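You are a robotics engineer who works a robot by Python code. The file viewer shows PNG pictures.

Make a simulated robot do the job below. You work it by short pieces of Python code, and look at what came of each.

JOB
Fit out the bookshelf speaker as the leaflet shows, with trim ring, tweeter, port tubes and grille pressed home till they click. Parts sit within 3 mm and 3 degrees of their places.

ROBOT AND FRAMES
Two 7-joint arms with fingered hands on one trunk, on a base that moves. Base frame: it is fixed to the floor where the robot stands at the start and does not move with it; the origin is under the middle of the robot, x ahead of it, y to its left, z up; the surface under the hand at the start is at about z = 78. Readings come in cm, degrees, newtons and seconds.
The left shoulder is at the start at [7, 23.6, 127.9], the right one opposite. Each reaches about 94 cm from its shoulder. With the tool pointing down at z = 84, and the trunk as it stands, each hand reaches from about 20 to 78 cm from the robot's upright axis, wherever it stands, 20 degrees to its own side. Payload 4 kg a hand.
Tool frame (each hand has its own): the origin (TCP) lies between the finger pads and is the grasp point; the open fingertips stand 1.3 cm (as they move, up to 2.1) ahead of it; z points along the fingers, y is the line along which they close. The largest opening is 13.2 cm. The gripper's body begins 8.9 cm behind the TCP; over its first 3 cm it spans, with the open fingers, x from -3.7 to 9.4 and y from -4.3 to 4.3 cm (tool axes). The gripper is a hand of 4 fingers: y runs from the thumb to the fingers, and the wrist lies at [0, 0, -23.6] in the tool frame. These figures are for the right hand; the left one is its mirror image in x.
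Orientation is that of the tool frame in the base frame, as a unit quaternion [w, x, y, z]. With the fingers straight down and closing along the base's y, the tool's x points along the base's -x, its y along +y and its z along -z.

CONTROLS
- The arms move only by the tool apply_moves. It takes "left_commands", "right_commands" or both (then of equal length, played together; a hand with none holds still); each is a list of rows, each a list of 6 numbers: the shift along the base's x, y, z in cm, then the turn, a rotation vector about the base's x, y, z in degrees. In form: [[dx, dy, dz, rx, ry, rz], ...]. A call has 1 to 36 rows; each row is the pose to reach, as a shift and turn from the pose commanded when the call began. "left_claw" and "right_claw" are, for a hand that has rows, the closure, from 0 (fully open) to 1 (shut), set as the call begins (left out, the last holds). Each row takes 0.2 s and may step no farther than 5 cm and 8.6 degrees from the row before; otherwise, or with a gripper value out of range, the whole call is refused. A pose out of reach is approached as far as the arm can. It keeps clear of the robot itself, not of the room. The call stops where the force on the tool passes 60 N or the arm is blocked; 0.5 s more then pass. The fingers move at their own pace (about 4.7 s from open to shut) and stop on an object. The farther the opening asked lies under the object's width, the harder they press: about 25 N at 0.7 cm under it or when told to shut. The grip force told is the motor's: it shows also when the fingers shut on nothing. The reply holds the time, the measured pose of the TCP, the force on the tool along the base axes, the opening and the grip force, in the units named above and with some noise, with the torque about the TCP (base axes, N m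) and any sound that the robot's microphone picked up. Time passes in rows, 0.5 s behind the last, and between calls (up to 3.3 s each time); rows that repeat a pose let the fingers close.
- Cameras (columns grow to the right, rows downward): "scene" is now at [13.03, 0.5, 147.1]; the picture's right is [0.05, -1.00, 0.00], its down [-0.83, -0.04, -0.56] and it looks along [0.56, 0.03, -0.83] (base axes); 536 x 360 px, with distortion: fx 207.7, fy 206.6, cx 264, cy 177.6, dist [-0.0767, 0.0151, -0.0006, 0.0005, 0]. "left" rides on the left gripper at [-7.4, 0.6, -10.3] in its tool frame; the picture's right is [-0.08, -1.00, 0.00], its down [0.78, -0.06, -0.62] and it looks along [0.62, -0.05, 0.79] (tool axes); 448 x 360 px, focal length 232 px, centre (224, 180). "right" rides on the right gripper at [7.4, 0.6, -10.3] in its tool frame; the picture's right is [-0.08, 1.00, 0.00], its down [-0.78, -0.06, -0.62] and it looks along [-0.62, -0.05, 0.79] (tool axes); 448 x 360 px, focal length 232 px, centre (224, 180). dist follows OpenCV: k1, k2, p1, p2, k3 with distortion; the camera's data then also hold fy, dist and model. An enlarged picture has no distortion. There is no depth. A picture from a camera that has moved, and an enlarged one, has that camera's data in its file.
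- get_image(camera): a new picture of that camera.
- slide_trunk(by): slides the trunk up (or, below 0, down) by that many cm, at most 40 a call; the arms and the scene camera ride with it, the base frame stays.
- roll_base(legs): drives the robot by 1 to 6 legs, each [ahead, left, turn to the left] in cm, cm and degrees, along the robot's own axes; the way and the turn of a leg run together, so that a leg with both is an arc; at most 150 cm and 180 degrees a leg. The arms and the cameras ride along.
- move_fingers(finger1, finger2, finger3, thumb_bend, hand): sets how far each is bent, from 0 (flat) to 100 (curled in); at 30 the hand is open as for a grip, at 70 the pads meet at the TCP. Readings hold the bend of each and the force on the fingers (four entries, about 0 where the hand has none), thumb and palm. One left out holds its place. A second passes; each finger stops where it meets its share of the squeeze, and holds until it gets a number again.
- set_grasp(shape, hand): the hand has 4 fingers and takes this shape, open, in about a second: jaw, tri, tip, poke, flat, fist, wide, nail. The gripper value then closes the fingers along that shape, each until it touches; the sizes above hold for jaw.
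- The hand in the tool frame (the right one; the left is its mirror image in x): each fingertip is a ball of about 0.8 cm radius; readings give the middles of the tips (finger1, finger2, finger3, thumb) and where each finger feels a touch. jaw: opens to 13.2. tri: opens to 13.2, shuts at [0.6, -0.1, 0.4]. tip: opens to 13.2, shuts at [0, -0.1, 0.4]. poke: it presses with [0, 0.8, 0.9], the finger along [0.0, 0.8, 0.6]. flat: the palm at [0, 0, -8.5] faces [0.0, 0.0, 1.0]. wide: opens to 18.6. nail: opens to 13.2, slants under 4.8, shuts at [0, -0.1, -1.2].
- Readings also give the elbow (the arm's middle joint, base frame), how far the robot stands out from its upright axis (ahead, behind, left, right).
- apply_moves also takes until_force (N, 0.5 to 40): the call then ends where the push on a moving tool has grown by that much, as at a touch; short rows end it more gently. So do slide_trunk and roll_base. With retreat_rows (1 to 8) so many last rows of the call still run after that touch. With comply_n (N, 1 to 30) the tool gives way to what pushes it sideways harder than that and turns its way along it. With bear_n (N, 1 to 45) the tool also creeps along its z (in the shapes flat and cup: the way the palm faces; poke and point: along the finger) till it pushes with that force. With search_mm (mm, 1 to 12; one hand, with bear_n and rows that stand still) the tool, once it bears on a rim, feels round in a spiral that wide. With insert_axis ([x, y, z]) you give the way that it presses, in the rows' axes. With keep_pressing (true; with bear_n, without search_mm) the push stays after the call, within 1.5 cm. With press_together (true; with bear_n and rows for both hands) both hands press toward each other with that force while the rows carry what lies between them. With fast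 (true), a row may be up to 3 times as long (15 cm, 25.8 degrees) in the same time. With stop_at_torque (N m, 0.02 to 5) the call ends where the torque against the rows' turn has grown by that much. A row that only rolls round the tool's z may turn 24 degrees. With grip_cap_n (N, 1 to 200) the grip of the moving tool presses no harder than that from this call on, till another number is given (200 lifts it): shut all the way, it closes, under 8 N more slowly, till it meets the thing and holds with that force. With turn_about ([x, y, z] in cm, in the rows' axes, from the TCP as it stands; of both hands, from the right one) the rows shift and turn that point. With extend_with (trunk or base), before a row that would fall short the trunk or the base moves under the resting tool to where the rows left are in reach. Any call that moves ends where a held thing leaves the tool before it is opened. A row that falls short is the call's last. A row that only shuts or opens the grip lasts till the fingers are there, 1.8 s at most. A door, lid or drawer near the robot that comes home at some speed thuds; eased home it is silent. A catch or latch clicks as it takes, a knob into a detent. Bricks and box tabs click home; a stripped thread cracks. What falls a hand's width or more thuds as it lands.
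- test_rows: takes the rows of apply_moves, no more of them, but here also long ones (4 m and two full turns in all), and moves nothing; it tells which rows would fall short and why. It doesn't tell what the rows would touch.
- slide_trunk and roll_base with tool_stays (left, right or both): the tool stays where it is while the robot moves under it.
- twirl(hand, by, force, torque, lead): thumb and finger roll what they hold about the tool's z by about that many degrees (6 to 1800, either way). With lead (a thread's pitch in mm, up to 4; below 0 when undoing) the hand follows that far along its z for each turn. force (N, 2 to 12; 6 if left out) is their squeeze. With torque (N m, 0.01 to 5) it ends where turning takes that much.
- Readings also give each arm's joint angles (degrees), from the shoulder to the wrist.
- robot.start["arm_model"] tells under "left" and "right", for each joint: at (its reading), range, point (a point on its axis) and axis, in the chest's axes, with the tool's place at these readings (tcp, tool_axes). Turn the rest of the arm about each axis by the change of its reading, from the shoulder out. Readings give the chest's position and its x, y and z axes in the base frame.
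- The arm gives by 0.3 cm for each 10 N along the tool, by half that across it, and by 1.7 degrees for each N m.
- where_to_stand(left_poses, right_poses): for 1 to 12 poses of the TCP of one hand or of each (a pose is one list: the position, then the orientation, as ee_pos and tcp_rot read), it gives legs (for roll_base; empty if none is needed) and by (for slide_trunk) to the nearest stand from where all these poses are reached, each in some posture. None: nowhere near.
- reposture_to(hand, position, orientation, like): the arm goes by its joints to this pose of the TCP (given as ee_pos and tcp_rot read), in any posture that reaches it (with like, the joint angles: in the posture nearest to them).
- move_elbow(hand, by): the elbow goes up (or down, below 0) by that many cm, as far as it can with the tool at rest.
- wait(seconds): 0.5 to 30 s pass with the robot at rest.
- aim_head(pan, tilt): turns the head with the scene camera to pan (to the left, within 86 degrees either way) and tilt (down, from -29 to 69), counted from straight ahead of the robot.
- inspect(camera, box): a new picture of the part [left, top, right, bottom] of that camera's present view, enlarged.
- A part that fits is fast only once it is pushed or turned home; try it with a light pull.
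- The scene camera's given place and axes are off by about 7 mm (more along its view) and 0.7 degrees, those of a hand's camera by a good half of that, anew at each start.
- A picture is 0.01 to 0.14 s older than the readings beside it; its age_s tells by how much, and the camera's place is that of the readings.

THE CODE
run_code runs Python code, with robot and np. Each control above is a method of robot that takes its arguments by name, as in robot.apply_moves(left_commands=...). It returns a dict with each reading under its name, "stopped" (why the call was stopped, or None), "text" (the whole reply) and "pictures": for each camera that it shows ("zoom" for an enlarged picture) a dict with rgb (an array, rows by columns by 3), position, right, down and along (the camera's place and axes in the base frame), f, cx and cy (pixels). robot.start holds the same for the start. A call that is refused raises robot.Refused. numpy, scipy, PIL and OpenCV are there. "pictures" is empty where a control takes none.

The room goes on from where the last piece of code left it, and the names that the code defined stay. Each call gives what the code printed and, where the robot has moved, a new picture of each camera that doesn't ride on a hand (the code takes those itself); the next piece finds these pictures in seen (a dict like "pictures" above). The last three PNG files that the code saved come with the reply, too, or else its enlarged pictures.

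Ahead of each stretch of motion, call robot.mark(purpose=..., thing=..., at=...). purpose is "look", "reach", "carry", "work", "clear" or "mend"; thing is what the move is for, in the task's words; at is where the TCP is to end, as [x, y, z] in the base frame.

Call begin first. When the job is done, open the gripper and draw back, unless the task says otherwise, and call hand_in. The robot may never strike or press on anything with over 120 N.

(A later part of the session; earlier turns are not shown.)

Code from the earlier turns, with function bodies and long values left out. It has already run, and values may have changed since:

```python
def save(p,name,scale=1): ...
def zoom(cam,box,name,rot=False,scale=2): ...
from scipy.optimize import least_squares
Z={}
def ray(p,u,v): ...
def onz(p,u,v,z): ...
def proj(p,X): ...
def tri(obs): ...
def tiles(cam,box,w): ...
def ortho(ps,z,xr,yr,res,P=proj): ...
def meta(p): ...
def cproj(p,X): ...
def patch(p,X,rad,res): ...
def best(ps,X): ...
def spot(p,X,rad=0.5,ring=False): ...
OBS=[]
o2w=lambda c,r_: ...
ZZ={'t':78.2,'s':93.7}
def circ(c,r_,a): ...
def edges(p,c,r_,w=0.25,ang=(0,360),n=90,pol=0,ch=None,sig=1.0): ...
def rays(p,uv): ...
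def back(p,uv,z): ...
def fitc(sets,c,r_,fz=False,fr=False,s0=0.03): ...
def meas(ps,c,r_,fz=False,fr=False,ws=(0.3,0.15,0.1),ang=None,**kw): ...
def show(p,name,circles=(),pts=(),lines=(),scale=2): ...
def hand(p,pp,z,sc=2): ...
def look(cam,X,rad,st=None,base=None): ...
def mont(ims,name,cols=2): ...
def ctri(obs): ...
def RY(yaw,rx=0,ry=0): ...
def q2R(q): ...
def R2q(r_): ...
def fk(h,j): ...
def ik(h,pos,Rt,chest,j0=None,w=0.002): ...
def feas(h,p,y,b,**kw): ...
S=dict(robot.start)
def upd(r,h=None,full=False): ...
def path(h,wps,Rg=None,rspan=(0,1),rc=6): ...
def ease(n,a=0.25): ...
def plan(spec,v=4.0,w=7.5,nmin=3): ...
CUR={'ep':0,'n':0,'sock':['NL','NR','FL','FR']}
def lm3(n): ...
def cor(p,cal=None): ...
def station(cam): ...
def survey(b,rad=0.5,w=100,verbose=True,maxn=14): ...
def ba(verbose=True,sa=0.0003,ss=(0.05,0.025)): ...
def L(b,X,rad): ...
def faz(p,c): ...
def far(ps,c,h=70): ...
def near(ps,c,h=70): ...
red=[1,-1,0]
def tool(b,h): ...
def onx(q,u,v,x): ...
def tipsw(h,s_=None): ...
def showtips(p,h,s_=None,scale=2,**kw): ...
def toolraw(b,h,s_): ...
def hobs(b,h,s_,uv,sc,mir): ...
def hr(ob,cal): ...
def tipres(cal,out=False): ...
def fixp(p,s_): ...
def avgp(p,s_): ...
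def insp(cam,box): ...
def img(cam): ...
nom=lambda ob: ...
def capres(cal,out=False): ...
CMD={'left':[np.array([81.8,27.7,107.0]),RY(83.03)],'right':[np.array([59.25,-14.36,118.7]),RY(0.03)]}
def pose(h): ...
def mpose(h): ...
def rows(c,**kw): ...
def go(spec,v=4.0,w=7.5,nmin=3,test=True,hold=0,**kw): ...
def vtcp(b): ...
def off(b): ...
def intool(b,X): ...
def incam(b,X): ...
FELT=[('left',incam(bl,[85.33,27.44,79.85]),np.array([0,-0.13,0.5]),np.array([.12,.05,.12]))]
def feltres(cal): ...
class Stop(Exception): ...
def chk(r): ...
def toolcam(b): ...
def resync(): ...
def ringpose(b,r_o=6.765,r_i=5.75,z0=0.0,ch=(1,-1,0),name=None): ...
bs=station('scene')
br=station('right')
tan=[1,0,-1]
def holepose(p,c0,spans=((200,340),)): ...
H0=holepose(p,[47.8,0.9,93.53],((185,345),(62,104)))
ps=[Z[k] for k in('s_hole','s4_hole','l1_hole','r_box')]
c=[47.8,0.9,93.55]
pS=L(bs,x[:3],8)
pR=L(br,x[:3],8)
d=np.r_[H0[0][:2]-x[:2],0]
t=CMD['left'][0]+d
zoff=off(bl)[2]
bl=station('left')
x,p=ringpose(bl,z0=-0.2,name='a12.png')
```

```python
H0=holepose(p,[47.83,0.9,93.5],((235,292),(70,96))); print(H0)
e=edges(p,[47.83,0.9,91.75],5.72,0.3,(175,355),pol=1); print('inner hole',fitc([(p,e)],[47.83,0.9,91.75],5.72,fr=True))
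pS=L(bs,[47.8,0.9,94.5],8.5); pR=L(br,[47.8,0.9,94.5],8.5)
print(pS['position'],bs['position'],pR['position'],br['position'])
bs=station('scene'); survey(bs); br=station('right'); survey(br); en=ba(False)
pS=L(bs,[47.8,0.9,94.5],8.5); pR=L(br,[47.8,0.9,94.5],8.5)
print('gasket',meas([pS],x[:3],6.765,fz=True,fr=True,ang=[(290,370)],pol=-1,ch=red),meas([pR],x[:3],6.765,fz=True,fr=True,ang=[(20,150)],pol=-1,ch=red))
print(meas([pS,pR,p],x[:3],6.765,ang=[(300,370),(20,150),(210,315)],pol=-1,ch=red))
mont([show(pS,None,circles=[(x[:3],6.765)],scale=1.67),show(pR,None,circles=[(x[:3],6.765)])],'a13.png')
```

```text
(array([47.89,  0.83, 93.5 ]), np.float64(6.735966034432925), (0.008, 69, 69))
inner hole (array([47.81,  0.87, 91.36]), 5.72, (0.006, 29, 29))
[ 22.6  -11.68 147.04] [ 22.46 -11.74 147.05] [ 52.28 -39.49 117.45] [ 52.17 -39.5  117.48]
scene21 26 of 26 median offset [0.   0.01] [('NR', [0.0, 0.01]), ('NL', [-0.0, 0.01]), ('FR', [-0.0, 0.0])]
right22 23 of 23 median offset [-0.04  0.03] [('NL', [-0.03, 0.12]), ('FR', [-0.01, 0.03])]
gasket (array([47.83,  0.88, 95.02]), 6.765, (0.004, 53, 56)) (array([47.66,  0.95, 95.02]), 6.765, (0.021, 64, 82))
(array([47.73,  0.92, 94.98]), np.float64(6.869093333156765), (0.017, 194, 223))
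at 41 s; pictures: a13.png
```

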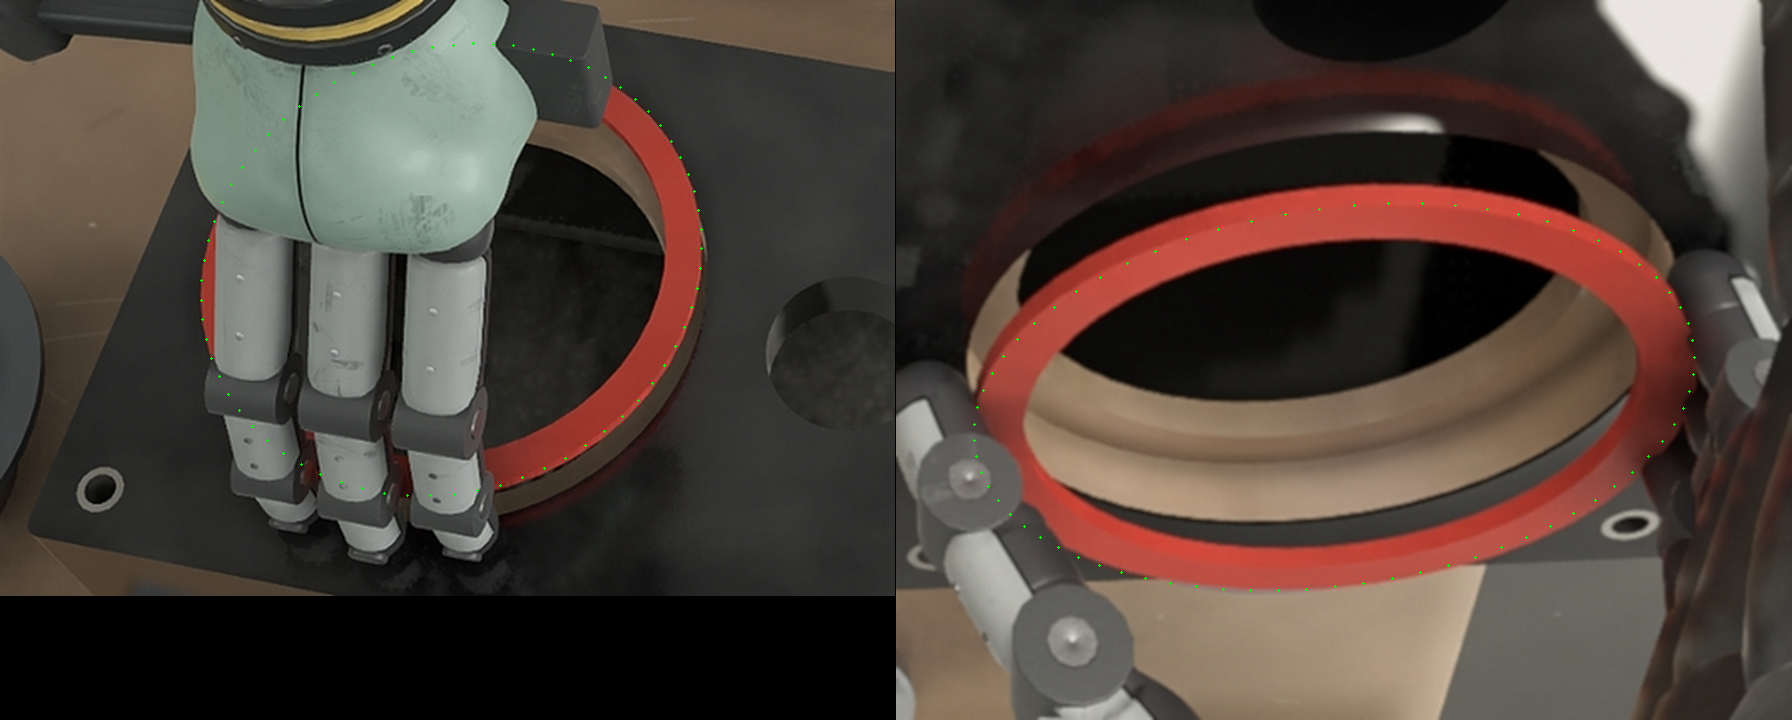

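```python
r=rows({'left_commands':[[-0.09,0,0,0,0,0]]})
r=rows({'left_commands':[[0]*6]},left_claw=0.24)
bl=station('left'); survey(bl); en=ba(False)
p=L(bl,[47.8,0.9,93.5],8.5); pS=L(bs,[47.8,0.9,93.5],8.5); pR=L(br,[47.8,0.9,93.5],8.5)
mont([show(p,None),show(pS,None,scale=1.67),show(pR,None)],'a14.png')
```

```text
t 41.7 stopped: None {'left_touch': [[-2.24, 6.44, 0.38], [0.05, 6.53, -0.19], [2.07, 6.22, 0.13], [0.05, -6.93, -0.05]], "left joints allow a turn about the tool's z of": [170.0, -170.0]}
  left pos [47.61, 0.84, 94.57] yaw,rx,ry [82.94  0.01  0.16] F [0.7, 0.4, 0.9] T [0.03, 0.1, 0.0] w 12.74 g 5.1
    bend [33.0, 31.0, 34.0, 30.0] ff [2.7, 2.1, 2.4, 0.0, 5.8, 0.0] tips [[-2.31, 6.72, 0.59], [0.02, 7.19, 0.47], [2.3, 6.82, 0.46], [0.0, -7.83, 0.22]] j [ 107.   32. -113.  131.  -70.    2.   -0.]
   cmd [47.53  0.91 94.65] meas-cmd [ 0.08 -0.07 -0.08]
t 43.2 stopped: None {'left_mean force': [-0.03, -0.19, 0.23], 'right_mean force': [0.15, -0.14, -0.04], "left joints allow a turn about the tool's z of": [170.0, -170.0]}
  left pos [47.53, 0.9, 94.65] yaw,rx,ry [83.03  0.    0.  ] F [-0.4, 0.5, 0.3] T [0.02, 0.01, 0.01] w 13.98 g 0.0
    bend [26.0, 26.0, 26.0, 27.0] ff [0.1, 0.0, 0.0, 0.0, 0.1, 0.0] tips [[-2.33, 7.81, 0.31], [-0.01, 7.95, 0.3], [2.3, 7.74, 0.36], [-0.06, -8.02, 0.09]] j [ 107.   32. -113.  131.  -70.    2.   -1.]
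   cmd [47.53  0.91 94.65] meas-cmd [-0.   -0.01  0.  ]
left23 4 of 4 median offset [-0.02 -0.  ] [('NR', [-0.02, -0.0]), ('FL', [-0.06, 0.0]), ('FR', [-0.03, -0.01])]
at 43 s; pictures: scene, a14.png
```

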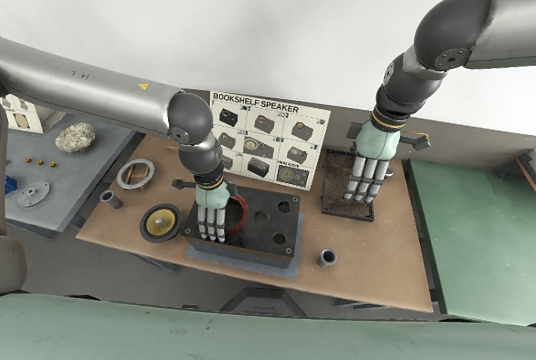

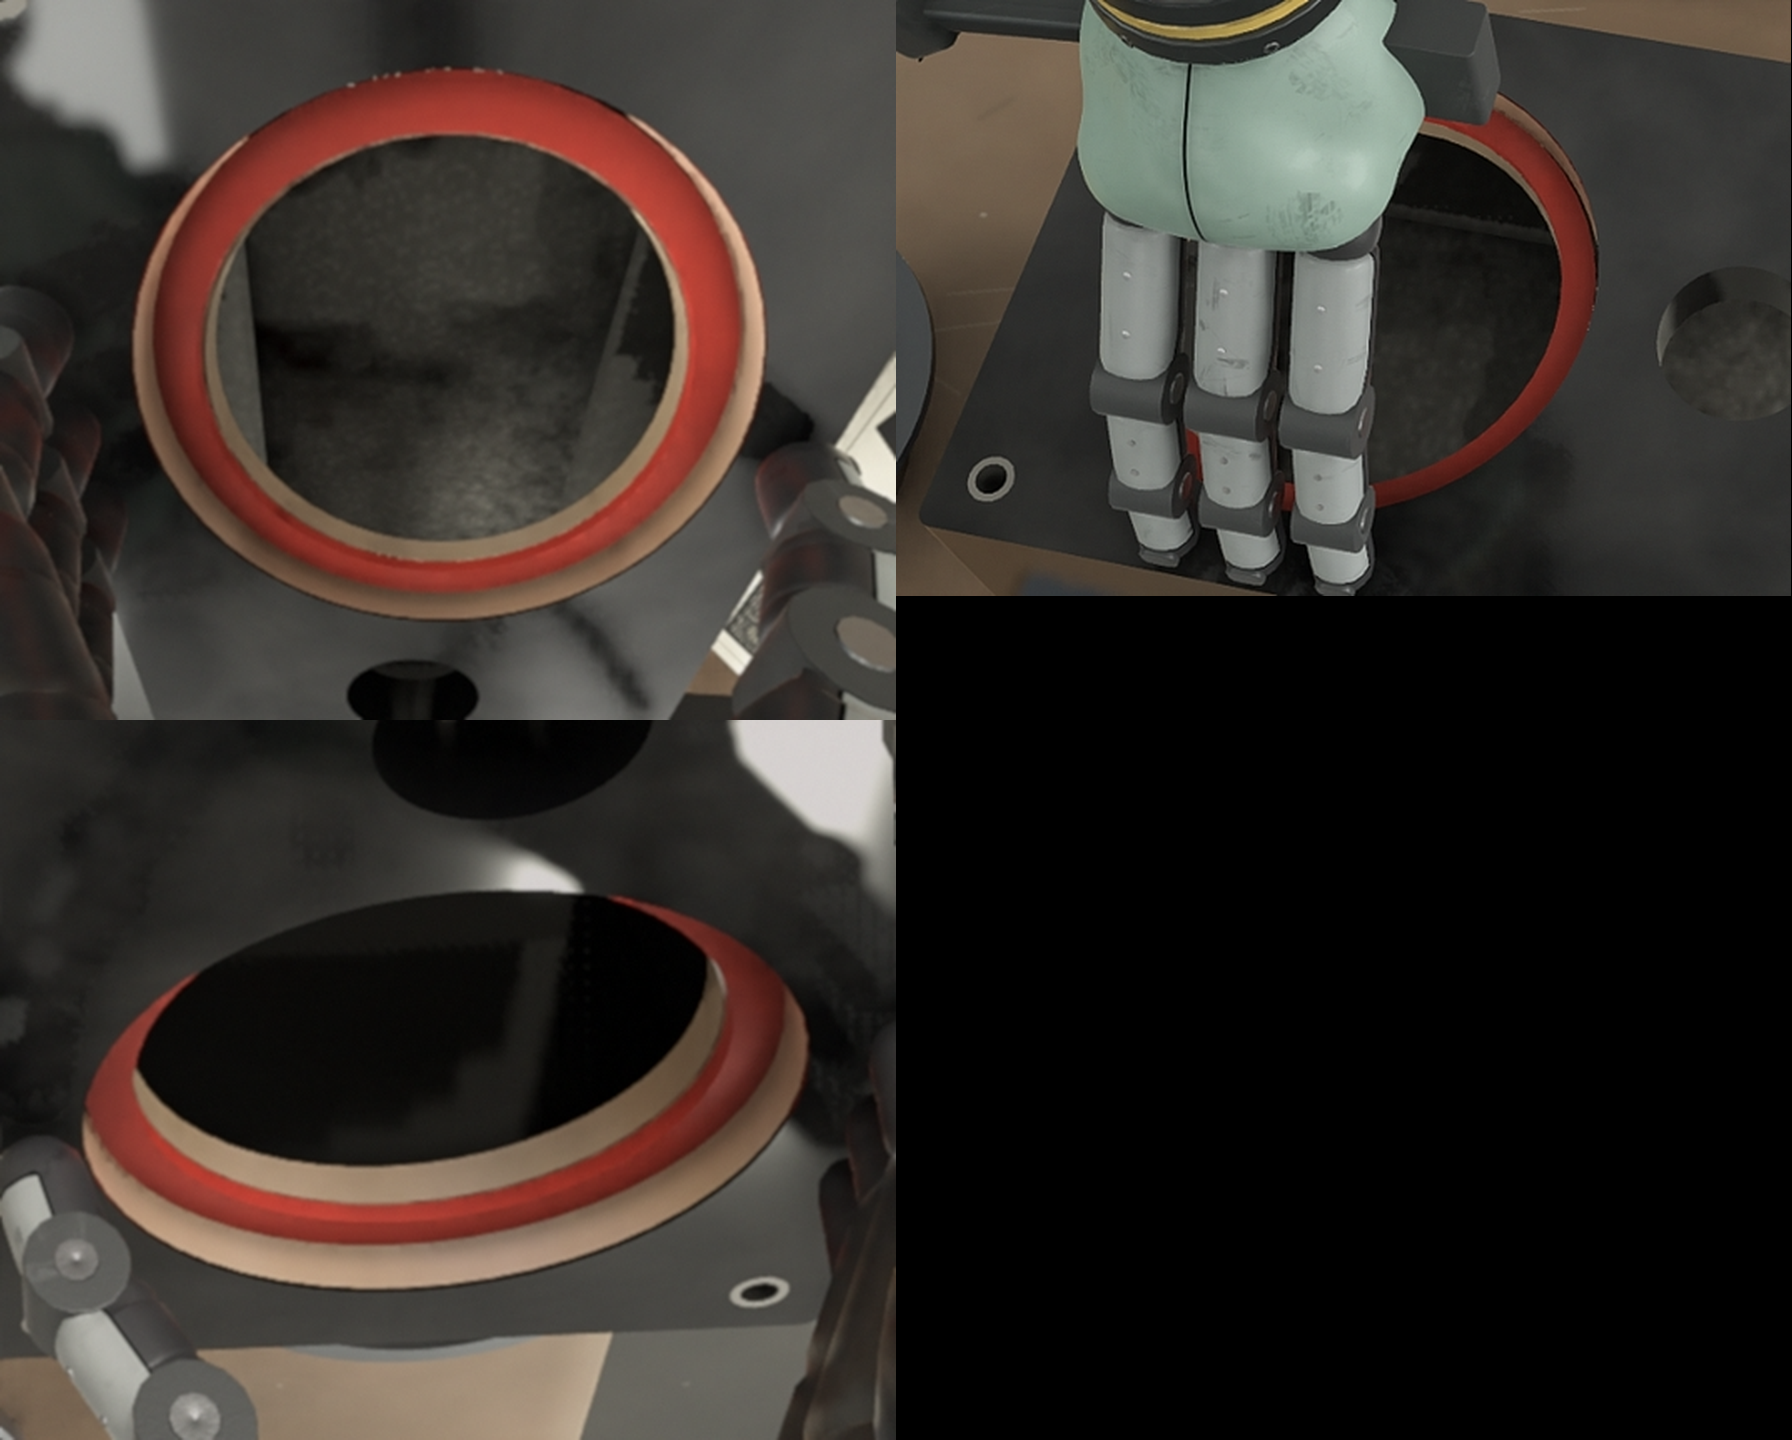

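```python
print('seated gasket',meas([p,pR],[47.83,0.9,92.6],5.75,ang=[(30,150),(-30,10)],pol=1,ch=red))
q20={'cam':'left','st':'left20'}; q20.update([o[1] for o in OBS if o[3]=='left20'][0]); t20=vtcp(q20)[0]
FELT.append(('left',incam(q20,[t20[0],t20[1],ZZ['s']-0.04]),np.array([0,0,1.33]),np.array([9,9,.06])))
FELT.append(('left',incam(q20,t20+vtcp(q20)[1].apply([-0.05,-0.25,-0.31])),np.array([0,-0.22,-0.2]),np.array([.1,.05,.07])))
en=ba()
Z['s21_woof']=L(bs,[46.3,22.3,85],7.5)
ps=[Z['s_woof'],Z['l_box'],Z['l1_woof'],Z['s21_woof']]
cw=meas(ps,[46.4,22.3,84.8],4.48,pol=-1,ch=tan); print('cone',cw); c=cw[0]
print('flange',meas(ps,c,6.72,ang=far(ps,c)))
print('plug top',meas(ps,c+[0,0,1.55],0.92,ang=far(ps,c,60),ws=(0.2,0.1)))
print('plug base',fitc([(Z['s_woof'],np.array([(510,412),(555,433),(600,421),(627,375)])/2),(Z['l1_woof'],(np.array([(1315,1060),(1365,1040),(1420,1060),(1448,1115)])-[896,720])/2)],c+[0,0,-1.6],1.3,s0=.2))
mont([show(q_,None,circles=[(c+[0,0,1.0],1.28),(c+[0,0,1.55],0.92)],scale=1.6) for q_ in ps],'a15.png')
```

```text
seated gasket (array([47.79,  0.98, 92.51]), np.float64(5.733130022670742), (0.01, 162, 180))
scene [ 0.32  0.24 -0.42  0.08 -0.4   0.93] +- [0.03 0.04 0.04 0.05 0.05 0.07]
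left [ 0.34 -0.39  0.08 -0.06 -0.32  0.03] +- [0.03 0.04 0.04 0.03 0.04 0.04]
right [-0.1   0.17  0.33 -0.35 -0.22 -0.63] +- [0.03 0.04 0.04 0.03 0.04 0.05]
z [78.05 93.45] [0.05 0.05] n 377 median res 0.25 outliers [] EP {0: array([-0.01, -0.02, -0.01]), 1: array([0., 0., 0.])}
[('NL', [41.34, 9.3]), ('NR', [37.83, -17.47]), ('FL', [56.21, 7.35]), ('FR', [52.7, -19.43])] [0.04 0.03]
cone (array([46.54, 22.3 , 84.72]), np.float64(4.501217788423277), (0.019, 345, 355))
flange (array([46.54, 22.31, 84.69]), np.float64(6.765325046769487), (0.007, 307, 323))
plug top (array([46.53, 22.3 , 86.17]), np.float64(0.9511910990154089), (0.009, 353, 355))
plug base (array([46.55, 22.32, 82.41]), np.float64(1.3307342359829941), (0.023, 8, 8))
at 43 s; pictures: a15.png
```

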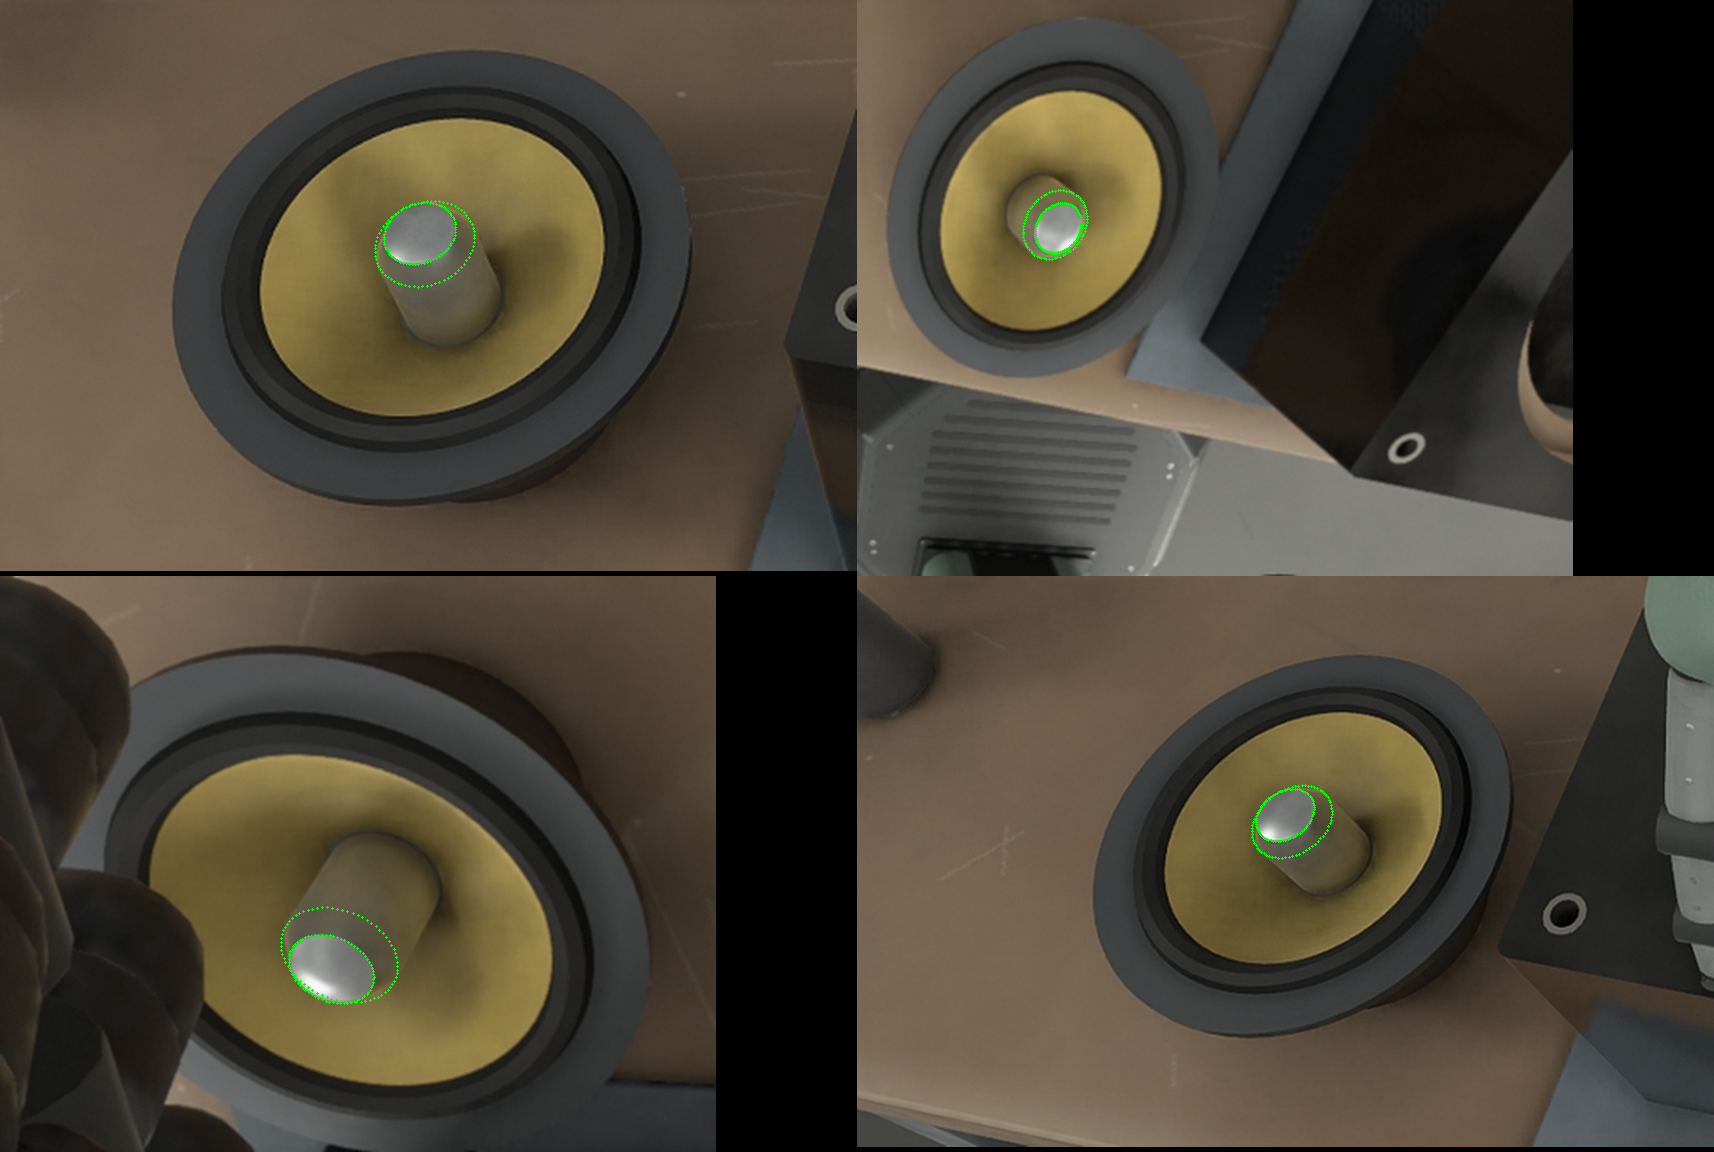

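```python
robot.mark(purpose='clear',thing='gasket',at=[47.5,1.5,97.5])
chk(go({'left':([[47.5,1.5,97.5]],None)},v=2))
robot.mark(purpose='reach',thing='woofer',at=[46.5,22.3,85.3])
chk(upd(robot.set_grasp(shape='tip',hand='left'),'left'))
chk(go({'left':([[46.4,22.3,98],[46.4,22.3,88.5]],RY(83))},v=2.8,left_claw=0.69))
bl=station('left'); survey(bl); bs=station('scene'); survey(bs); en=ba(False)
p=L(bl,[46.5,22.3,84.7],7.5); cw=meas([p],[46.54,22.3,84.72],4.5,fr=True,pol=-1,ch=tan,ang=[(25,155)]); print(cw,vtcp(bl)[0],off(bl))
pS=L(bs,[47.8,0.9,93],7.5)
mont([showtips(p,'left',circles=[cw[:2],([46.54,22.3,86.17],0.95)]),show(pS,None,scale=1.67)],'a16.png')
```

```text
t 44.2 stopped: None {"left joints allow a turn about the tool's z of": [170.0, -170.0]}
  left pos [47.2, 1.51, 97.49] yaw,rx,ry [83.03  0.    0.  ] F [0.0, -0.5, 0.1] T [-0.01, -0.03, -0.02] w 13.99 g 0.1
    bend [26.0, 26.0, 26.0, 27.0] ff [0.0, 0.0, 0.1, 0.1, 0.0, 0.0] tips [[-2.33, 7.81, 0.31], [-0.01, 7.95, 0.3], [2.3, 7.74, 0.36], [-0.06, -8.02, 0.09]] j [ 110.   34. -111.  133.  -72.    6.    0.]
   cmd [47.5  1.5 97.5] meas-cmd [-0.3   0.01 -0.01]
t 45.1 stopped: None {}
  left pos [47.22, 1.48, 97.49] yaw,rx,ry [83.03  0.    0.  ] F [-0.1, -0.3, -0.3] T [0.01, 0.0, -0.01] w 13.18 g 0.0
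    bend [4.0, 30.0, 2.0, 24.0] ff [0.0, 0.1, 0.1, 0.0, 0.1, 0.0] tips [[-2.36, 10.03, -1.09], [-0.03, 7.5, 0.48], [2.3, 10.2, -1.23], [-0.04, -7.62, 0.29]] j [ 110.   34. -111.  133.  -72.    6.    0.]
t 49.0 stopped: None {"left joints allow a turn about the tool's z of": [130.0, -210.0]}
  left pos [46.39, 22.35, 88.46] yaw,rx,ry [83.03 -0.08  0.09] F [0.9, 0.9, 0.0] T [0.01, 0.01, 0.03] w 4.2 g 0.1
    bend [2.0, 58.0, 2.0, 58.0] ff [0.1, 0.0, 0.0, 0.1, 0.1, 0.1] tips [[-2.26, 10.22, -1.22], [-0.04, 2.74, 0.47], [2.33, 10.09, -0.98], [0.06, -3.02, 0.22]] j [ 108.   70. -129.  128.  -69.   -8.  -42.]
   cmd [46.4 22.3 88.5] meas-cmd [-0.01  0.05 -0.04]
left24 3 of 3 median offset [0.08 0.02] []
scene25 35 of 35 median offset [0.01 0.  ] [('FL', [0.01, 0.01]), ('NR', [0.01, 0.0]), ('NL', [0.0, 0.01]), ('FR', [0.0, -0.0])]
(array([46.54, 22.32, 84.75]), 4.5, (0.0, 90, 90)) [46.35 22.35 88.48] [ 0.05 -0.05  0.02]
at 49 s; pictures: scene, a16.png
```

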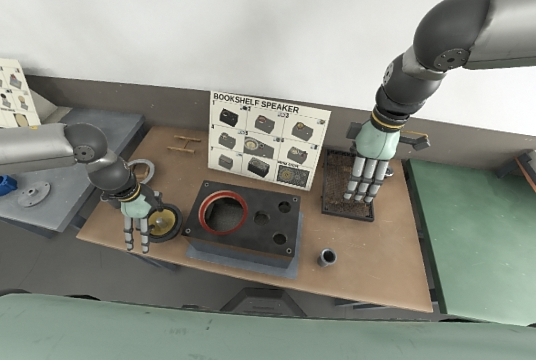

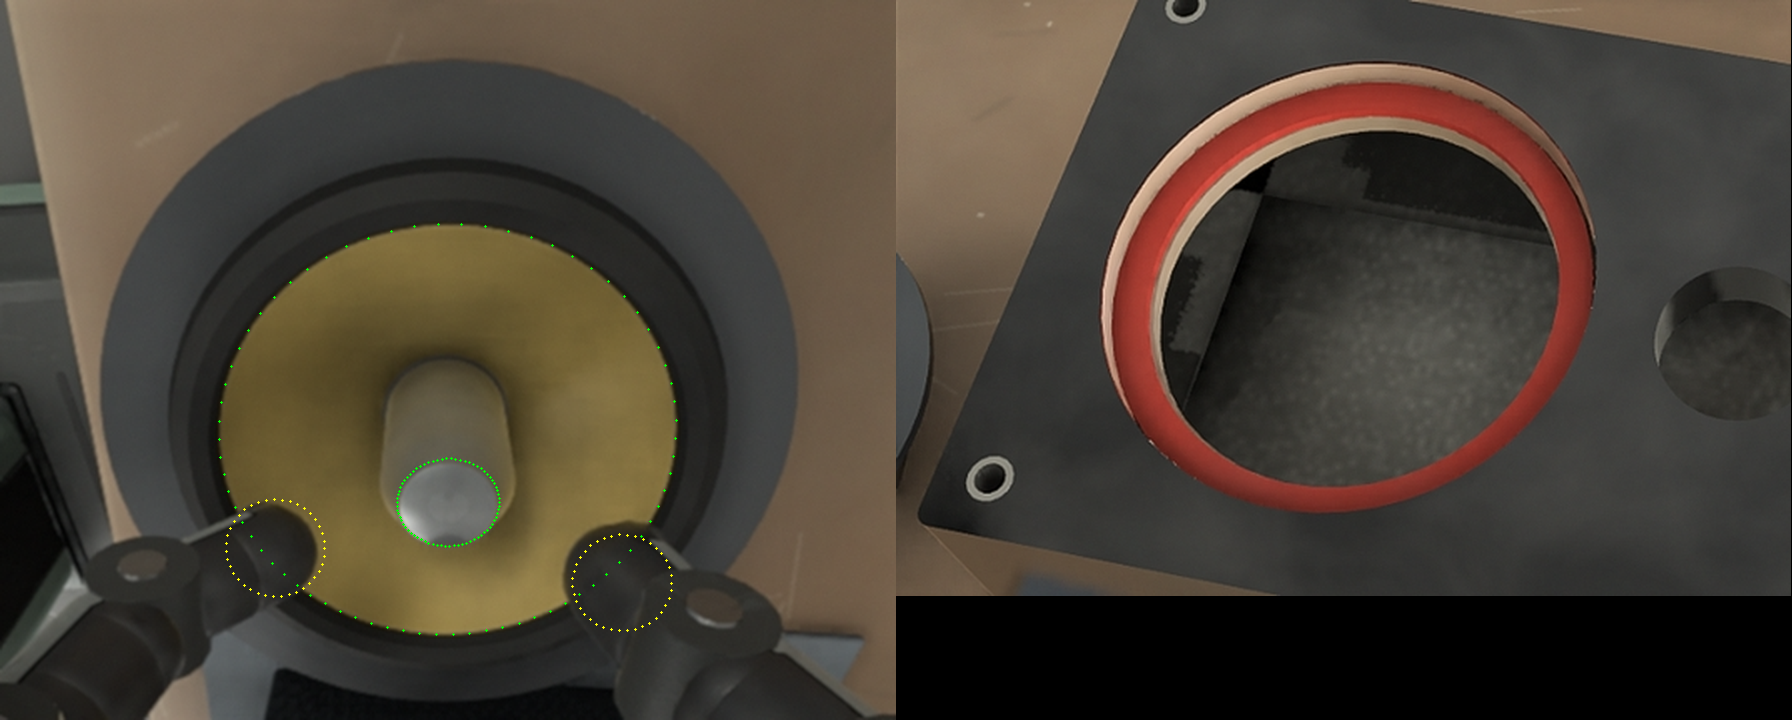

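```python
tg=np.array([46.5,22.32,85.3])+off(bl)
chk(go({'left':([tg],None)},v=1.2,until_force=4))
r=rows({'left_commands':[[0]*6]*2},left_claw=1,grip_cap_n=25)
def woofpose(b,c,name=None):
    p=L(b,c,7.5); az=faz(p,c)
    a=meas([p],c,4.5,fr=True,pol=-1,ch=tan,ang=[(az+115,az+245)],ws=(0.6,0.3,0.1))
    e=np.concatenate([edges(p,a[0],4.5,0.25,sp,pol=-1,ch=tan) for sp in((az+95,az+262),(az-35,az+35))]); o,d=rays(p,e)
    def f(x):
        n=np.array([x[3],x[4],1.]); return np.linalg.norm(o+d*(((x[:3]-o)@n)/(d@n))[:,None]-x[:3],axis=1)-4.5
    s_=least_squares(f,np.r_[a[0],0,0],loss='cauchy',f_scale=0.02); x=s_.x
    print('woofer',x[:3],'tilt',np.degrees(x[3:]),'in tool',intool(b,x[:3]) if b['cam']!='scene' else '','res',np.median(abs(s_.fun)).round(3))
    if name: show(p,name,circles=[(x[:3],4.5)])
    return x,p
bl=station('left'); x,p=woofpose(bl,[46.54,22.3,84.72])
if S['left_grip_force']<12: raise Stop('weak')
robot.mark(purpose='carry',thing='woofer',at=[47.8,0.9,93.4])
chk(go({'left':([tg+[0,0,2.5]],None)},v=1.0))
bl=station('left'); x,p=woofpose(bl,[46.54,22.3,87.2],'a17.png')
```

```text
t 50.8 stopped: None {'left_touch': [None, None, None, [0.64, -3.34, 1.37]], "left joints allow a turn about the tool's z of": [130.0, -210.0]}
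  left pos [46.49, 22.31, 85.22] yaw,rx,ry [83.03 -0.08  0.09] F [-0.3, 0.3, 0.4] T [-0.02, 0.0, -0.01] w 4.16 g 0.0
    bend [2.0, 58.0, 2.0, 58.0] ff [0.0, 0.0, 0.1, 0.0, 0.6, 0.0] tips [[-2.26, 10.22, -1.22], [-0.04, 2.74, 0.47], [2.33, 10.09, -0.98], [0.0, -2.97, 0.27]] j [ 102.   69. -128.  125.  -65.  -12.  -44.]
   cmd [46.55 22.27 85.32] meas-cmd [-0.06  0.04 -0.1 ]
t 52.9 stopped: None {'left_mean force': [0.43, -0.04, 0.2], 'left_touch': [None, [0.01, 1.32, 0.5], None, [0.01, -1.4, 0.3]], 'right_mean force': [0.05, -0.03, 0.13], "left joints allow a turn about the tool's z of": [130.0, -210.0]}
  left pos [46.56, 22.34, 85.09] yaw,rx,ry [83.03 -0.08  0.09] F [1.2, -1.2, 0.0] T [0.03, 0.0, 0.02] w 2.23 g 24.9
    bend [18.0, 65.0, 17.0, 63.0] ff [0.1, 21.1, 0.1, 0.0, 22.6, 0.0] tips [[-2.28, 8.66, -0.11], [0.0, 1.67, 0.47], [2.29, 8.59, 0.1], [0.0, -1.86, 0.3]] j [ 101.   69. -128.  125.  -65.  -12.  -44.]
   cmd [46.55 22.27 85.32] meas-cmd [ 0.01  0.07 -0.23]
woofer [46.57 22.37 84.64] tilt [-0.07  0.14] in tool [-0.05 -0.03  0.45] res 0.001
t 54.0 stopped: None {'left_touch': [None, [-0.04, 1.23, 0.42], None, [0.02, -1.22, 0.2]], "left joints allow a turn about the tool's z of": [130.0, -210.0]}
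  left pos [46.55, 22.21, 87.94] yaw,rx,ry [83.19 -0.01 -0.16] F [-0.3, 0.4, -8.7] T [0.01, 0.02, 0.0] w 2.2 g 25.1
    bend [27.0, 64.0, 18.0, 64.0] ff [0.0, 21.2, 0.0, 0.1, 20.9, 0.1] tips [[-2.28, 7.65, 0.44], [-0.02, 1.78, 0.59], [2.26, 8.38, 0.18], [0.0, -1.86, 0.3]] j [ 105.   70. -126.  128.  -69.   -9.  -43.]
   cmd [46.55 22.27 87.82] meas-cmd [ 0.   -0.06  0.12]
woofer [46.45 22.31 87.45] tilt [-1.25  0.69] in tool [-0.05  0.01  0.5 ] res 0.003
at 54 s; pictures: scene, a17.png
```

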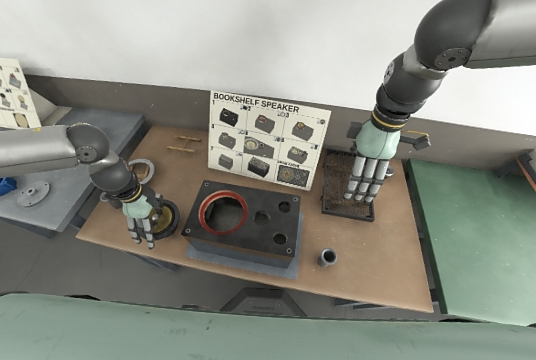

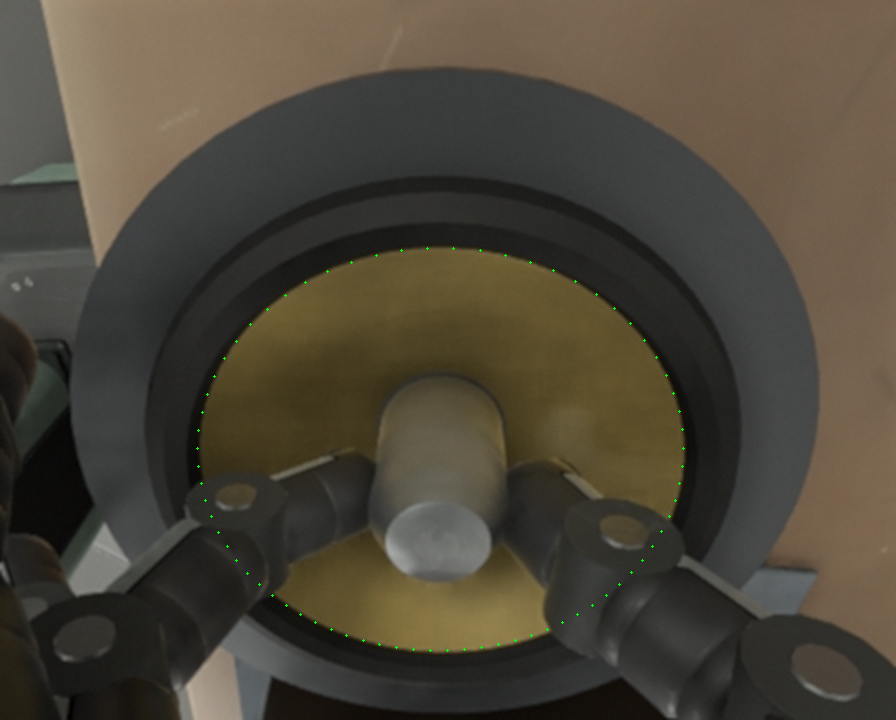

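```python
print(robot.test_rows(left_commands=[[0]*6])['text'])
bl=station('left'); x,p=woofpose(bl,[46.54,22.3,87.4]); bs=station('scene')
pS=L(bs,[44,22.3,87],9); mont([show(bl,None),show(pS,None,scale=1.67)],'a18.png')
```

```text
every row is in reach
left fingertips at the last pose, as now bent (base frame): [[39.2, 25.5, 87.4], [44.8, 22.5, 87.3], [37.9, 21.0, 87.6], [48.4, 22.0, 87.5]]
woofer [46.45 22.3  87.44] tilt [-1.29  0.73] in tool [-0.05  0.01  0.5 ] res 0.002
at 54 s; pictures: scene, a18.png
```

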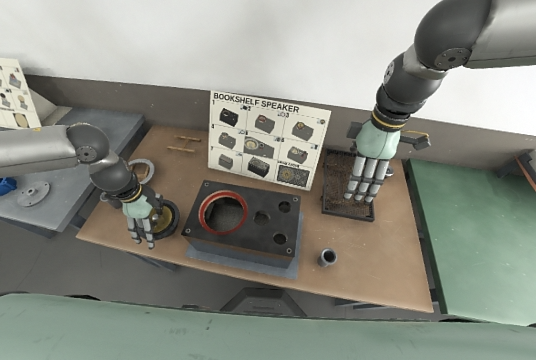

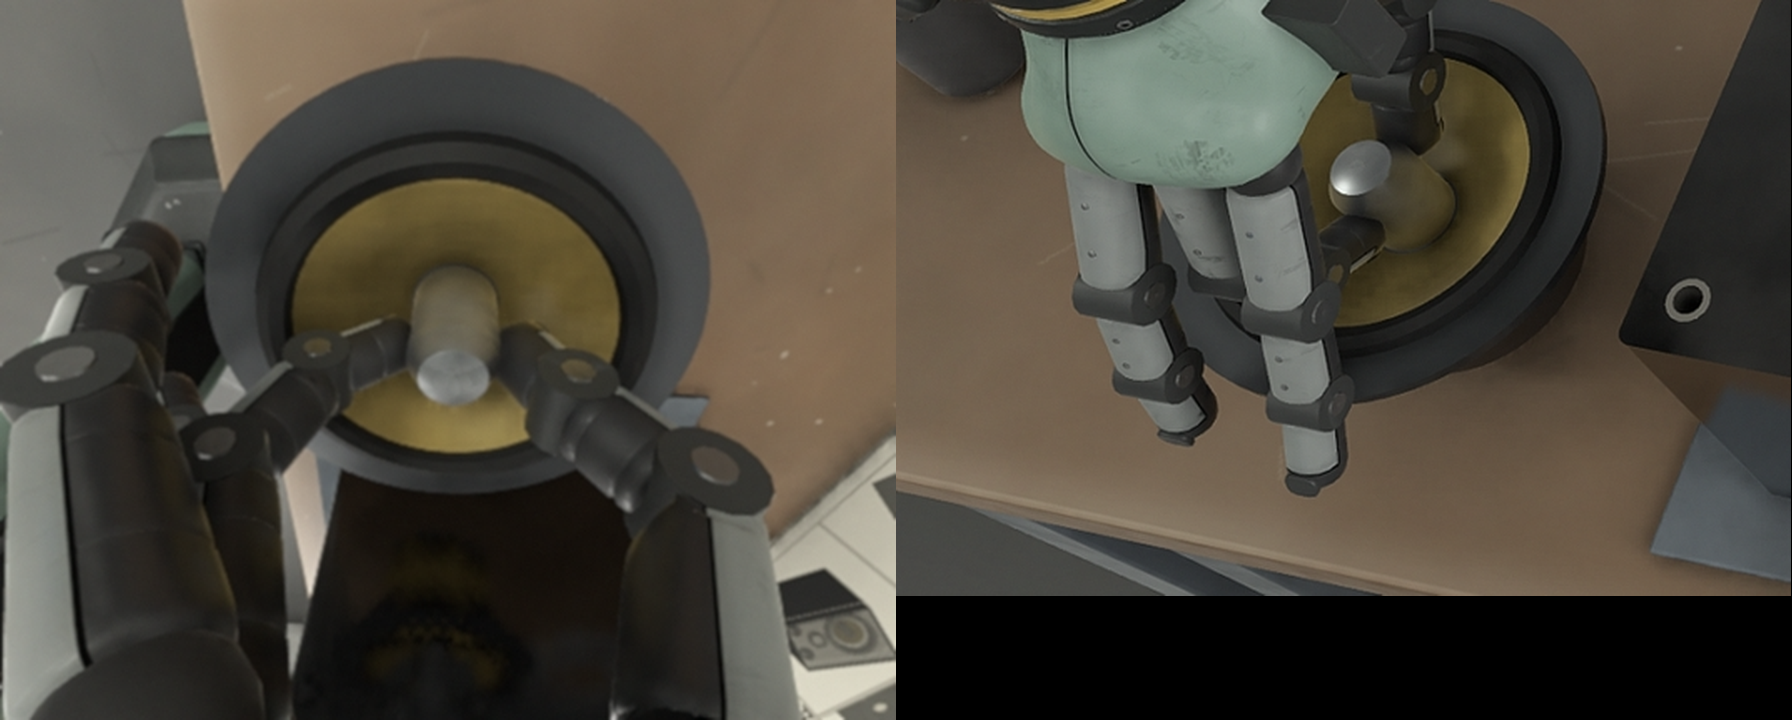

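```python
chk(go({'left':([[47.5,22.3,103],[47.85,0.9,103],[47.85,0.9,96.5]],None)},v=3.0))
bl=station('left'); survey(bl); bs=station('scene'); survey(bs); br=station('right'); survey(br); en=ba(False)
x,p=woofpose(bl,vtcp(bl)[0]-[0,0,0.5])
pS=L(bs,[47.8,0.9,95],8.5); pR=L(br,[47.8,0.9,95],8.5)
mont([show(p,None,circles=[(x[:3],4.5)]),show(pS,None,circles=[(x[:3],6.765)],scale=1.67),show(pR,None,circles=[(x[:3],6.765)])],'a19.png')
```

```text
t 58.3 stopped: None {'left_touch': [None, [0.05, 1.31, 0.43], None, [-0.01, -1.13, 0.34]], "left joints allow a turn about the tool's z of": [170.0, -170.0]}
  left pos [47.83, 1.1, 96.54] yaw,rx,ry [83.19 -0.09 -0.08] F [-0.6, 0.6, -8.2] T [0.0, 0.03, 0.0] w 2.18 g 25.3
    bend [27.0, 64.0, 18.0, 64.0] ff [0.1, 21.8, 0.0, 0.1, 21.6, 0.0] tips [[-2.28, 7.65, 0.44], [-0.02, 1.78, 0.59], [2.26, 8.38, 0.18], [0.07, -1.77, 0.28]] j [ 113.   31. -117.  132.  -66.    6.    0.]
   cmd [47.85  0.9  96.5 ] meas-cmd [-0.02  0.2   0.04]
left30 3 of 3 median offset [-0.03  0.2 ] [('FR', [-0.03, 0.2]), ('NR', [0.08, 0.23]), ('FL', [-0.03, 0.08])]
scene31 28 of 28 median offset [-0.    0.01] [('NR', [-0.0, 0.01]), ('NL', [-0.0, 0.01]), ('FR', [-0.01, -0.0])]
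right32 22 of 22 median offset [-0.03 -0.09] [('FL', [0.01, -0.08]), ('FR', [0.01, -0.07])]
woofer [47.8   1.06 96.07] tilt [-1.45  0.29] in tool [-0.05  0.01  0.51] res 0.003
at 58 s; pictures: scene, a19.png
```

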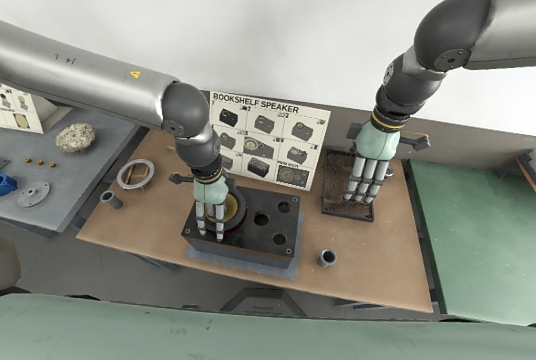

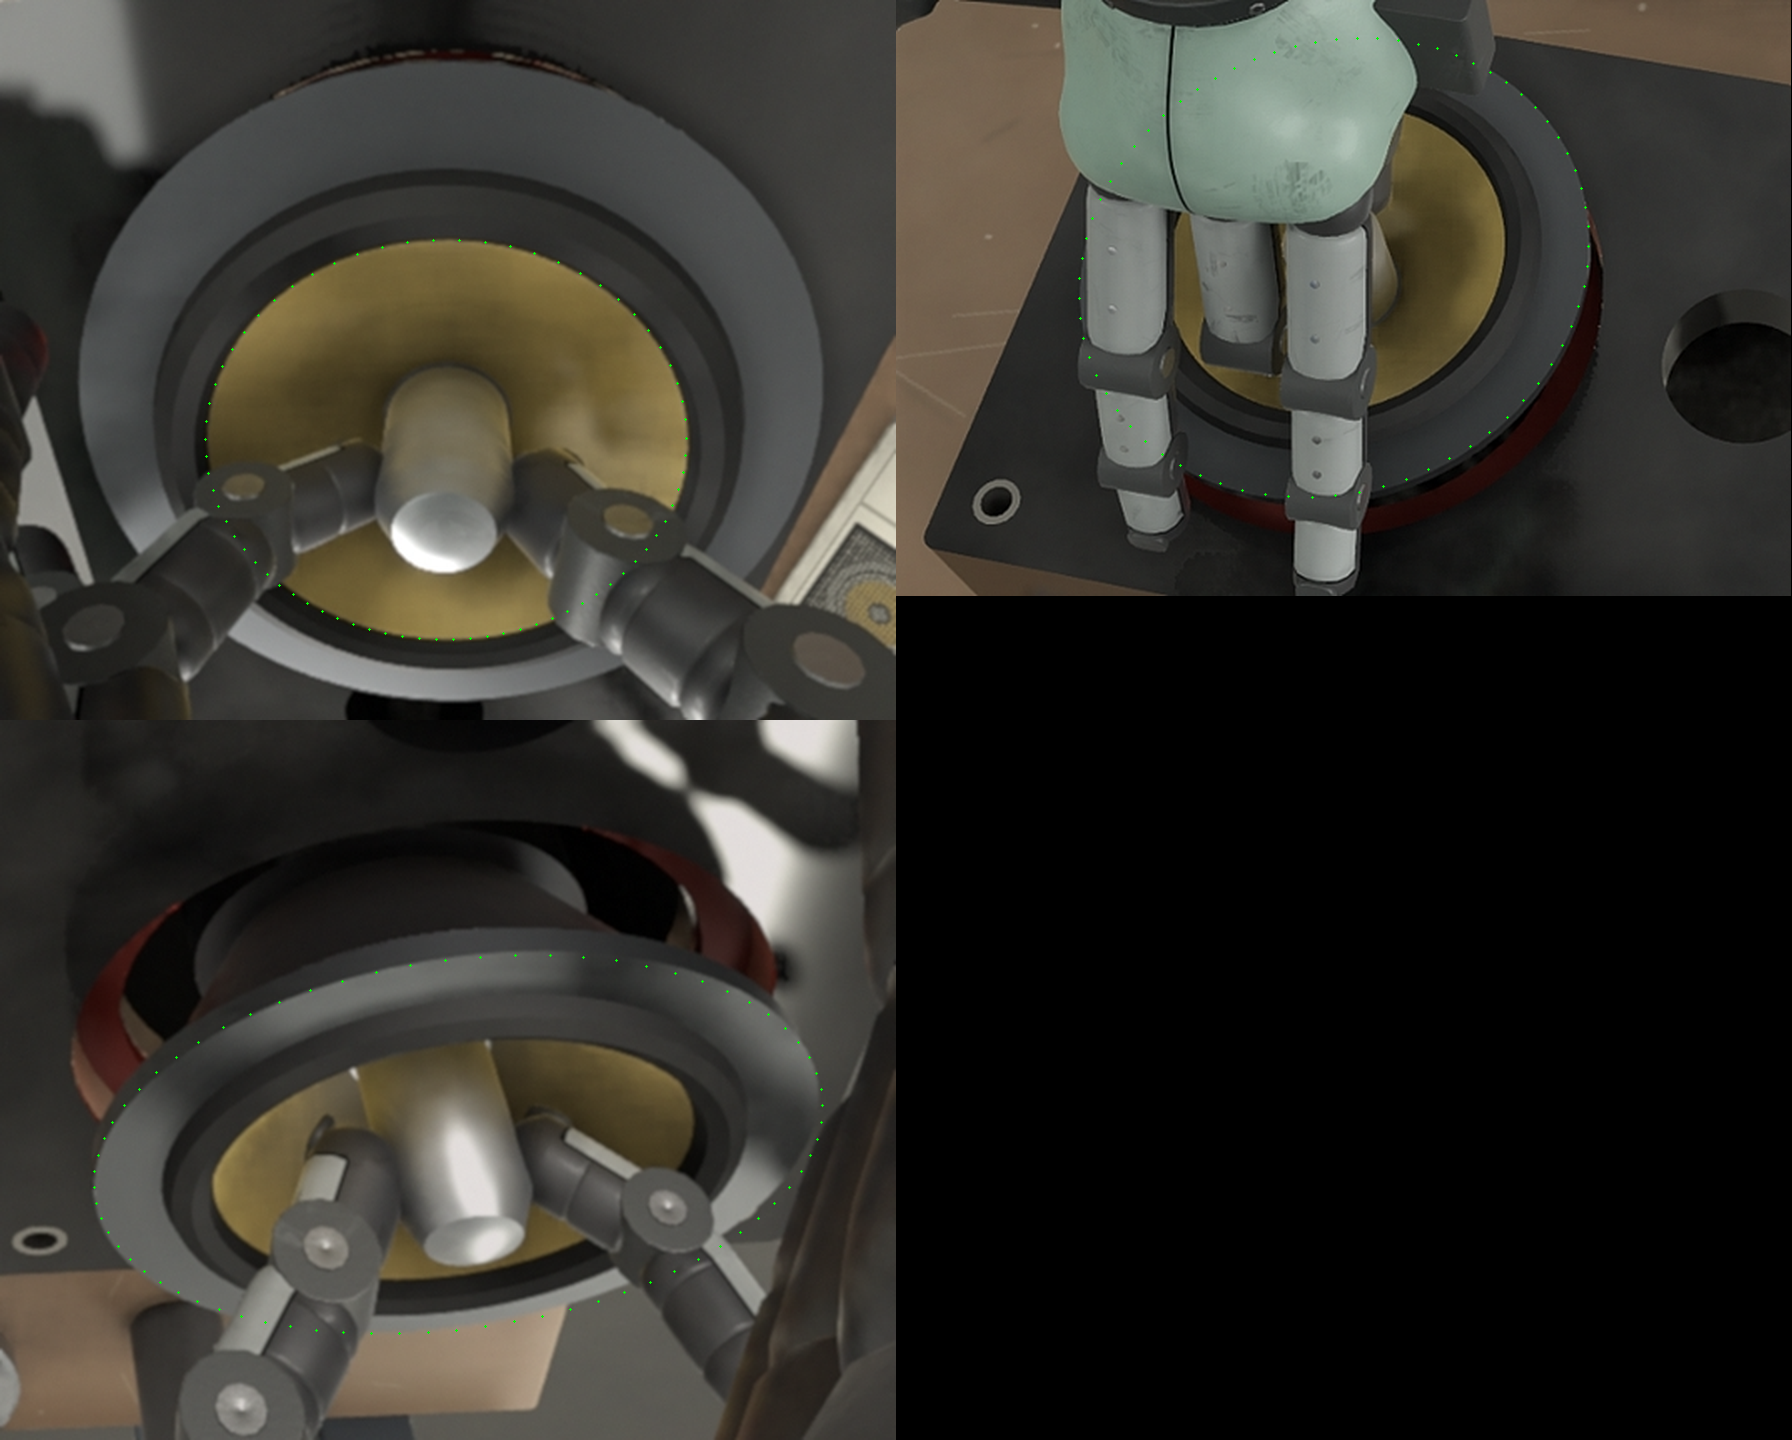

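```python
t=CMD['left'][0]+[0.0,-0.11,0]
chk(go({'left':([[t[0],t[1],94.95]],RY(83,0,1.1))},v=0.8,until_force=3))
r=upd(robot.move_fingers(finger1=2,finger3=2,hand='left'),'left')
bl=station('left'); survey(bl); bs=station('scene'); survey(bs); en=ba(False)
x,p=woofpose(bl,vtcp(bl)[0]-[0,0,0.5])
pS=L(bs,[47.8,0.9,94],8.5); print(meas([pS],x[:3],4.5,fz=True,fr=True,pol=-1,ch=tan,ang=[(240,320)]))
mont([show(p,None,circles=[(x[:3],4.5)]),show(pS,None,circles=[(x[:3],6.765)],scale=1.67)],'a20.png')
```

```text
t 59.4 stopped: None {'left_touch': [None, [0.03, 1.31, 0.49], None, [0.03, -1.25, 0.29]], "left joints allow a turn about the tool's z of": [170.0, -170.0]}
  left pos [47.8, 0.84, 94.96] yaw,rx,ry [83.1  -0.16  1.39] F [-0.1, 0.5, -8.9] T [-0.01, 0.01, -0.02] w 2.18 g 25.7
    bend [27.0, 64.0, 18.0, 64.0] ff [0.0, 21.6, 0.0, 0.1, 21.6, 0.1] tips [[-2.28, 7.65, 0.44], [-0.02, 1.78, 0.59], [2.26, 8.38, 0.18], [0.07, -1.77, 0.28]] j [ 111.   30. -118.  130.  -66.    5.   -1.]
   cmd [47.85  0.79 94.95] meas-cmd [-0.05  0.05  0.01]
t 60.2 stopped: None {'left_mean force': [0.06, 0.03, -8.35], 'left_touch': [None, [0.02, 1.28, 0.32], None, [0.03, -1.18, 0.33]], 'right_mean force': [0.37, -0.06, 0.28]}
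  left pos [47.8, 0.83, 95.0] yaw,rx,ry [83.03 -0.09  1.14] F [-0.2, -0.3, -8.4] T [0.01, 0.0, -0.02] w 10.13 g 21.6
    bend [8.0, 64.0, 12.0, 64.0] ff [0.1, 21.8, 0.0, 0.1, 21.8, 0.0] tips [[-2.38, 9.55, -0.56], [-0.02, 1.78, 0.59], [2.31, 9.05, -0.23], [0.04, -1.83, 0.37]] j [ 111.   30. -118.  130.  -66.    5.   -1.]
left33 4 of 4 median offset [ 0.01 -0.1 ] [('FR', [0.02, -0.15]), ('NR', [0.01, -0.11]), ('FL', [0.04, -0.03])]
scene34 27 of 27 median offset [0. 0.] [('NR', [0.0, 0.0]), ('NL', [0.0, 0.0]), ('FR', [0.0, -0.01])]
woofer [47.85  0.92 94.53] tilt [-0.24  0.58] in tool [-0.05  0.01  0.51] res 0.002
(array([47.85,  0.9 , 94.53]), 4.5, (0.0, 90, 90))
at 60 s; pictures: scene, a20.png
```

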